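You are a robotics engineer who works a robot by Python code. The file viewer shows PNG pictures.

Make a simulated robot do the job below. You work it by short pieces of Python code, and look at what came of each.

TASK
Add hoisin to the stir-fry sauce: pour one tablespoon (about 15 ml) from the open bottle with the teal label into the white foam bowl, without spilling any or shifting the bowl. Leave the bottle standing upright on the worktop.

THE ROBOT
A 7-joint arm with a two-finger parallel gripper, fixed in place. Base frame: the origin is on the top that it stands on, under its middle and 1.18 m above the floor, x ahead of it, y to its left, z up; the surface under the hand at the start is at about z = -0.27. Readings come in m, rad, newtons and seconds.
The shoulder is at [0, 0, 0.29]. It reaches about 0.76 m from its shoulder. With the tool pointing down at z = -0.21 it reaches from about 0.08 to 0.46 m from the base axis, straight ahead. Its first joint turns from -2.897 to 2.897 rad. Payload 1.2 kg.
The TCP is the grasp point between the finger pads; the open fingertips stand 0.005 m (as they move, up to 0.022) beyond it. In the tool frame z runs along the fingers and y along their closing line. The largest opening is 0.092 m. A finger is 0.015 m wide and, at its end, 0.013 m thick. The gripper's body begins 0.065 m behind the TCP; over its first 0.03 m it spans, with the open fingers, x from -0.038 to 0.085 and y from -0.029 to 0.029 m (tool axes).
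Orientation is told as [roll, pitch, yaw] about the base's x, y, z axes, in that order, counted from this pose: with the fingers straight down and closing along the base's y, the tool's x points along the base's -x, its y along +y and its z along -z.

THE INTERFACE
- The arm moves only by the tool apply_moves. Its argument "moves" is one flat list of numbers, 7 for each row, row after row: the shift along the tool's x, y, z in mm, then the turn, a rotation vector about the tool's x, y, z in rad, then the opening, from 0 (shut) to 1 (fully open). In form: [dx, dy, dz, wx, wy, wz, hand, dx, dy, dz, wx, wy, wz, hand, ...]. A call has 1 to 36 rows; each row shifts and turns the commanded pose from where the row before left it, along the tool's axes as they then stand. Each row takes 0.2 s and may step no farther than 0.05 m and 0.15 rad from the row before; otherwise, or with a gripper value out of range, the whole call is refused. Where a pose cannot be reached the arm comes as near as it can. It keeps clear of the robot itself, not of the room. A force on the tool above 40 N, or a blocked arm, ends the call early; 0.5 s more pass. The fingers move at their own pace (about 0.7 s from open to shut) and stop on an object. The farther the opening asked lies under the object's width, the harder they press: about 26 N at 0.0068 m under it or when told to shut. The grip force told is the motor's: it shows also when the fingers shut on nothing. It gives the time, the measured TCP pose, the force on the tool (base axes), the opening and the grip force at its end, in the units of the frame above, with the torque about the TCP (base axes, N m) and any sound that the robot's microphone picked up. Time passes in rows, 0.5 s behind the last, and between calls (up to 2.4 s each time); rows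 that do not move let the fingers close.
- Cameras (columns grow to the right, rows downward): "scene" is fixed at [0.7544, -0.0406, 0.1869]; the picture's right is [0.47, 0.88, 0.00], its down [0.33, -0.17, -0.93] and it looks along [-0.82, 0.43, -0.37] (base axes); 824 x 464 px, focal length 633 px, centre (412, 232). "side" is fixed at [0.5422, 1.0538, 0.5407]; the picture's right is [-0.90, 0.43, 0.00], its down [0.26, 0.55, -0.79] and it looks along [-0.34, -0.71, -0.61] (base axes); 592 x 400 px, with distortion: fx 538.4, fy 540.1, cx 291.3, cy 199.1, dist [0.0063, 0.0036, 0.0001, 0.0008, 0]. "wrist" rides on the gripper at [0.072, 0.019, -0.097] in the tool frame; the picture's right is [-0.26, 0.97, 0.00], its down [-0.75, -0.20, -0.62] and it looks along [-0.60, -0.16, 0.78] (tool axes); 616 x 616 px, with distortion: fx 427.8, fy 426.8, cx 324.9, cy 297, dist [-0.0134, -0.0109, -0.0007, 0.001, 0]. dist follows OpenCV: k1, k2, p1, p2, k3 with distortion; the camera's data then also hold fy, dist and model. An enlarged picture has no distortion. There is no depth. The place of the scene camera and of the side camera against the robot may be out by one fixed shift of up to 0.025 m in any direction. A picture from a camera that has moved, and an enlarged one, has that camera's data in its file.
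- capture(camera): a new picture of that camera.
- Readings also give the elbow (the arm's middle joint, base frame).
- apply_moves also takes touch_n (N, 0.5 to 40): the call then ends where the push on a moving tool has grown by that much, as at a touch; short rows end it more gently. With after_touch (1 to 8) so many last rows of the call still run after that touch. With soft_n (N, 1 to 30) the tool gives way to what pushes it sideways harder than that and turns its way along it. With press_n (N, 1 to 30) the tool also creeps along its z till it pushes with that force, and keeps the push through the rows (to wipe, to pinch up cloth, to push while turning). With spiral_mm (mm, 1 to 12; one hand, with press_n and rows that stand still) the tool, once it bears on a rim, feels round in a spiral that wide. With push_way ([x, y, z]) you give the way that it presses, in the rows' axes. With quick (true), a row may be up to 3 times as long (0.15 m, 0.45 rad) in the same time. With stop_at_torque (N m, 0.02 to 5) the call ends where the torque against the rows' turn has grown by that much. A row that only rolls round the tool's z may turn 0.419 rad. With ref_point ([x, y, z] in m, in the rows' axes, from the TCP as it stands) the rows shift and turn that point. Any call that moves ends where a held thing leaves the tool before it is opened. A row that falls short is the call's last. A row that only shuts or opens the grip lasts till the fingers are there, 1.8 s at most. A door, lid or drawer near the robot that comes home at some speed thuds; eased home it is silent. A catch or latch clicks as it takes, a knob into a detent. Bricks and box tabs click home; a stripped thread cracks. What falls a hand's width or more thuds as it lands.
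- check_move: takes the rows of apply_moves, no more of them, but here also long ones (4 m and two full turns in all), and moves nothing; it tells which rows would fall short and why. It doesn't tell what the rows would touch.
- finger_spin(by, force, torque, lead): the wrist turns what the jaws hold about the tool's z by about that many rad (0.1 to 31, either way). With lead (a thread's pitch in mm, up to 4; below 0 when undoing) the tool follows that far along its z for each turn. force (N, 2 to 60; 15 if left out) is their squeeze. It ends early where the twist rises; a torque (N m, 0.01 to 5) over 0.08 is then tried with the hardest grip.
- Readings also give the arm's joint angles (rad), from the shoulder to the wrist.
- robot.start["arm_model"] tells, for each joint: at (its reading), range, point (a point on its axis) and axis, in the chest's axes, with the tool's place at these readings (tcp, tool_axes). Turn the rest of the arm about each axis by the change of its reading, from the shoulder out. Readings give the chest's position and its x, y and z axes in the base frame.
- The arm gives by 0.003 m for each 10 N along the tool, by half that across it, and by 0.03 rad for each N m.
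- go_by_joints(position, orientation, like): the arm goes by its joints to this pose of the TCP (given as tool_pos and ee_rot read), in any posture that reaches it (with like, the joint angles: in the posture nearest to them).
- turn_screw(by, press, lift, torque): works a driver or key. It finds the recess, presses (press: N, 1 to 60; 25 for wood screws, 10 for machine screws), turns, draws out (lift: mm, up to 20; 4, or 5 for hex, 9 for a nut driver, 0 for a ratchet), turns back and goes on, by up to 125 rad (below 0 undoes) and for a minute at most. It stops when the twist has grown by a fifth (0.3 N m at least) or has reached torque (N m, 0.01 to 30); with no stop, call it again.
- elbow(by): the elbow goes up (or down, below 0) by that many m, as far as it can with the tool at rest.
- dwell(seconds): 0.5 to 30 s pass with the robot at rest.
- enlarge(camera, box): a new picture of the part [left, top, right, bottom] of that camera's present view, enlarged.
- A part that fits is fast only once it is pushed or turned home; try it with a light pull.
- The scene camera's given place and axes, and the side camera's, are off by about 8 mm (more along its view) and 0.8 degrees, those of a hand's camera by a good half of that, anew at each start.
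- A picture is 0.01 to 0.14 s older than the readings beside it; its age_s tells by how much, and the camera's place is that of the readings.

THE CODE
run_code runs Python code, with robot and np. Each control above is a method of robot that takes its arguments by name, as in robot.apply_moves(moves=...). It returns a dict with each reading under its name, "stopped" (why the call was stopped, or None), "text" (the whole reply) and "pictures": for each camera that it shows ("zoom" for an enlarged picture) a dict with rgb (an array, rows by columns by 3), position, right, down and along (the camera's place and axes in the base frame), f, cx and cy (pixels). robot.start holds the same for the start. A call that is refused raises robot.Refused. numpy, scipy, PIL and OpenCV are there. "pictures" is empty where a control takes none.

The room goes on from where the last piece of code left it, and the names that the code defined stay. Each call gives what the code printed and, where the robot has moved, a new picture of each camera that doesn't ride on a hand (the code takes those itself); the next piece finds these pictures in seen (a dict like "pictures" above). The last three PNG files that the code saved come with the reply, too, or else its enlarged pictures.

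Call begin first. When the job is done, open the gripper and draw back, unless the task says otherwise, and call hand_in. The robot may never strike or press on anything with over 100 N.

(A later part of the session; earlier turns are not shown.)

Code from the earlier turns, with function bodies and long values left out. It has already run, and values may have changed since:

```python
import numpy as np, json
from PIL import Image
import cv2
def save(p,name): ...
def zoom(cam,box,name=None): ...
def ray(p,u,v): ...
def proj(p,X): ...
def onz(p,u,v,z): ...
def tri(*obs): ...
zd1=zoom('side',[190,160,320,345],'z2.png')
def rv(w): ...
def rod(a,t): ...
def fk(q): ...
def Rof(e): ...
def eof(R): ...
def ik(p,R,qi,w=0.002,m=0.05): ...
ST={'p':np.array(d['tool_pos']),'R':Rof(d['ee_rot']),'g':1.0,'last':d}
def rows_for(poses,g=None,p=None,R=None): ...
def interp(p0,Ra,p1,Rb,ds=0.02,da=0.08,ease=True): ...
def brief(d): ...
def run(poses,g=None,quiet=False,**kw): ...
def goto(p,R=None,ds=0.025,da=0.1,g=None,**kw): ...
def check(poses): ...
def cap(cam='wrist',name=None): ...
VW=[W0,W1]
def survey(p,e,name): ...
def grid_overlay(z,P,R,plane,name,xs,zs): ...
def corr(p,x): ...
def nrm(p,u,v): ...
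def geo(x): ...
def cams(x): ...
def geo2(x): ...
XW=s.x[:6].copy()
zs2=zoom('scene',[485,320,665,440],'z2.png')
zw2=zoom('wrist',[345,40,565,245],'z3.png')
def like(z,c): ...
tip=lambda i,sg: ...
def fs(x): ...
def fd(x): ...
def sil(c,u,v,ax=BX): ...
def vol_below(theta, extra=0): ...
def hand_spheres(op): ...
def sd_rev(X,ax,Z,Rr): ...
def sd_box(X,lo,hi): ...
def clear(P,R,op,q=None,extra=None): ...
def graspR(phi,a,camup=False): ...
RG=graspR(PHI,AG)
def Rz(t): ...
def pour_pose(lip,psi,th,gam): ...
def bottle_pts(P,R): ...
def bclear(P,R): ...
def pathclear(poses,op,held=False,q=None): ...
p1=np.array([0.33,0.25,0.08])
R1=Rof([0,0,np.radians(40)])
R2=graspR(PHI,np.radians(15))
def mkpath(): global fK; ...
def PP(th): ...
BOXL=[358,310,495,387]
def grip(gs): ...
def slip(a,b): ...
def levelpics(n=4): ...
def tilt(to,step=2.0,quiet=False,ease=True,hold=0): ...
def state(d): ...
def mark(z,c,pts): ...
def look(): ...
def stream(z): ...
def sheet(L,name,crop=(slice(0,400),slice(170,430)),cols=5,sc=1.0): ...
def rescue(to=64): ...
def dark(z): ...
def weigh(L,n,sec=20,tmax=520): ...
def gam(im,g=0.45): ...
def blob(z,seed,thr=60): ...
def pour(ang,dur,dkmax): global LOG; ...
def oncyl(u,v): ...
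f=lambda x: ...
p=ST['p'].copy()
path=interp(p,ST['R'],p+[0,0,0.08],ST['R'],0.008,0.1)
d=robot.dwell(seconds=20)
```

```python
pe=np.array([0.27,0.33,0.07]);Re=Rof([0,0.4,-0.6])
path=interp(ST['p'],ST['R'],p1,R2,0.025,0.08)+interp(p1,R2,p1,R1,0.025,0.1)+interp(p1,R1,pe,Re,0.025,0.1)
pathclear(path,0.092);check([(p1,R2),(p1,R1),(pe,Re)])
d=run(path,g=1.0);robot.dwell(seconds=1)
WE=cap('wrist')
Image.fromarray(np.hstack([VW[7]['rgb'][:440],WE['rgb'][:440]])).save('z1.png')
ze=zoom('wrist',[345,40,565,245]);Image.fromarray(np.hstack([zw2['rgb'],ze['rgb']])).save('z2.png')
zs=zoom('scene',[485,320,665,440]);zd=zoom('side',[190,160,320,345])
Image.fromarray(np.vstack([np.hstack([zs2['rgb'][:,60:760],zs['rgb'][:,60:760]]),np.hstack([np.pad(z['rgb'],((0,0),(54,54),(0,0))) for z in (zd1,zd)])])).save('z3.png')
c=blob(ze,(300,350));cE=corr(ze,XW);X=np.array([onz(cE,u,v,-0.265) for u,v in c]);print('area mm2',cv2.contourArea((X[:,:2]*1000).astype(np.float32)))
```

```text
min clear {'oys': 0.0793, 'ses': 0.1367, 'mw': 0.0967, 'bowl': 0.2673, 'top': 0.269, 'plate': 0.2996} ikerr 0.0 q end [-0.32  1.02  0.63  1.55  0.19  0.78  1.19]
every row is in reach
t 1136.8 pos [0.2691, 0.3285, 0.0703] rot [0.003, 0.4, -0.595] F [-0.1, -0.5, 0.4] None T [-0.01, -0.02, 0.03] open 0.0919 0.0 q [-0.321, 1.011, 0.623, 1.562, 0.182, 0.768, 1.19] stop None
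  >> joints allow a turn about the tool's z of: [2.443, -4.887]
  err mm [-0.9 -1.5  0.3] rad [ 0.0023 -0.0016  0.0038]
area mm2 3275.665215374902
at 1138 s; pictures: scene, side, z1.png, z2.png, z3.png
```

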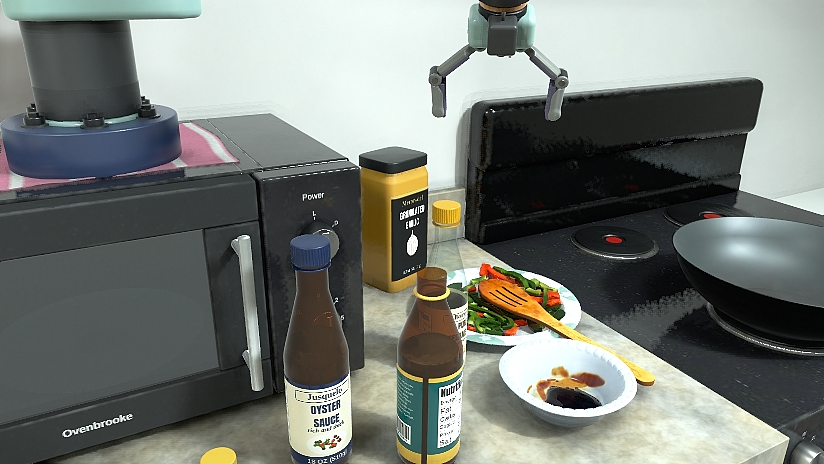

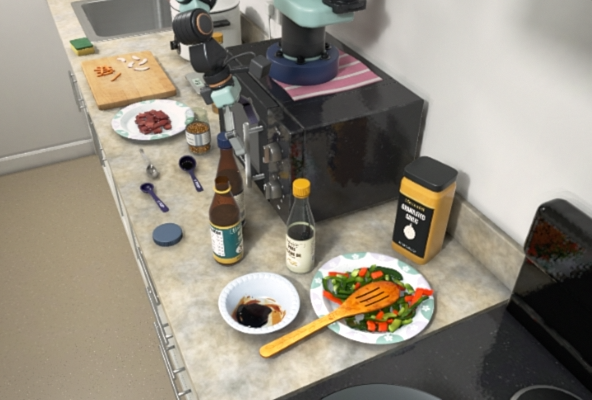

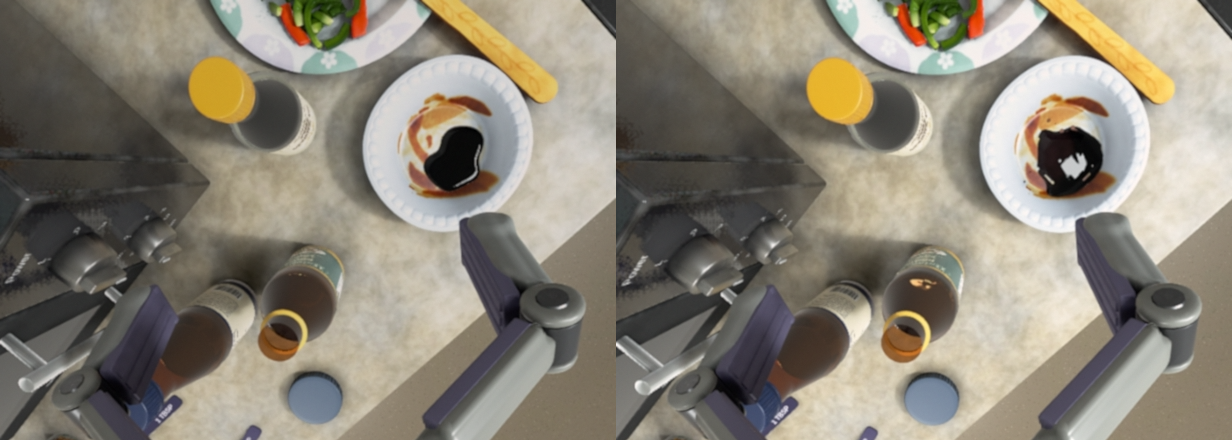

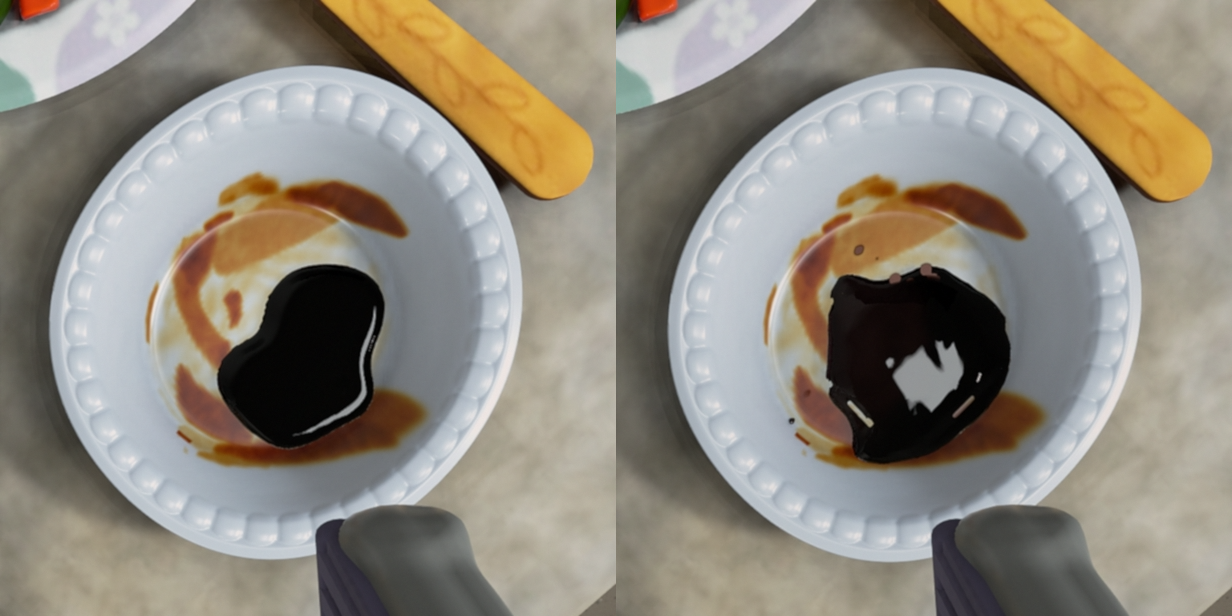

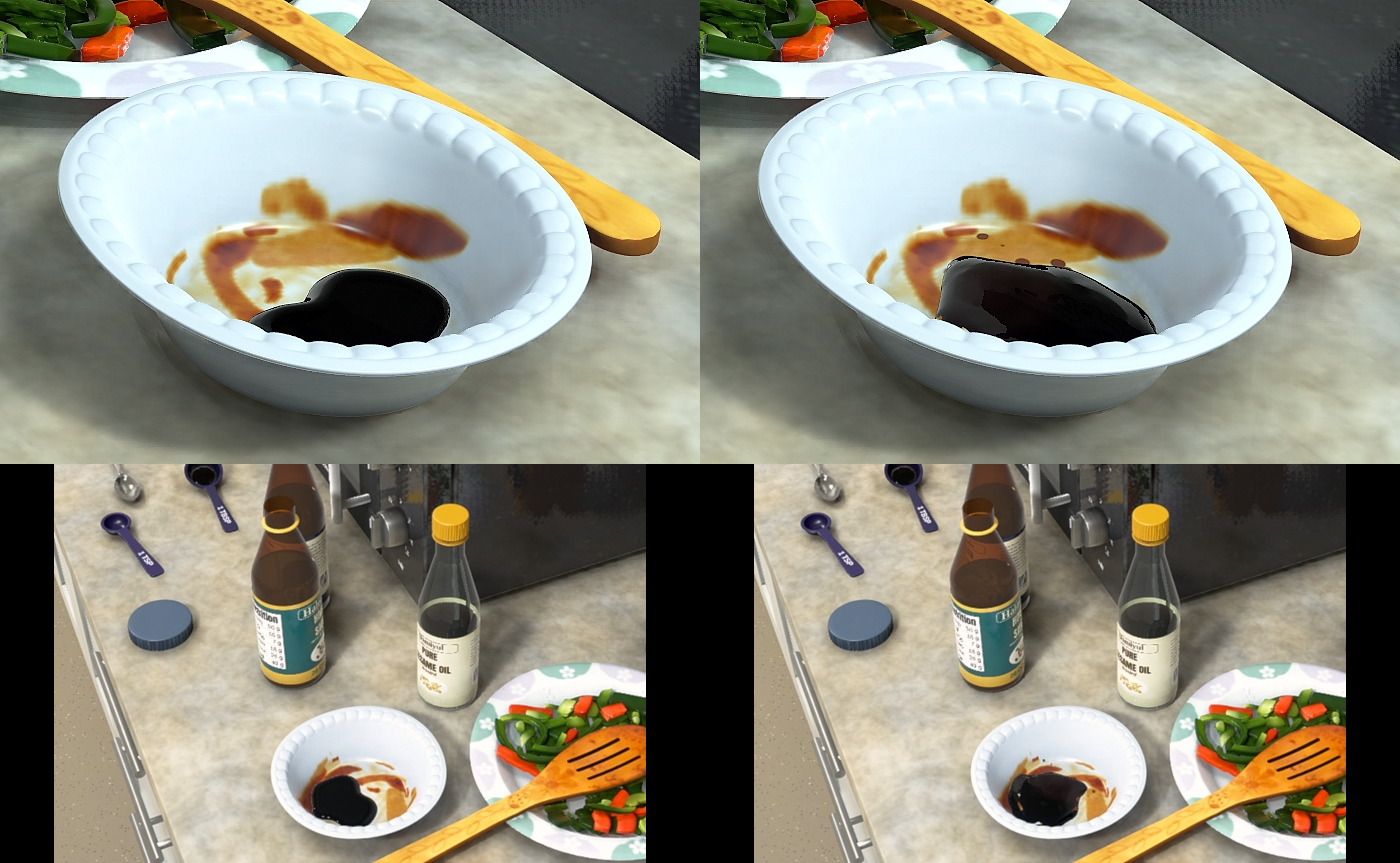

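Request:
hand_in()

```text
Handed in.
```

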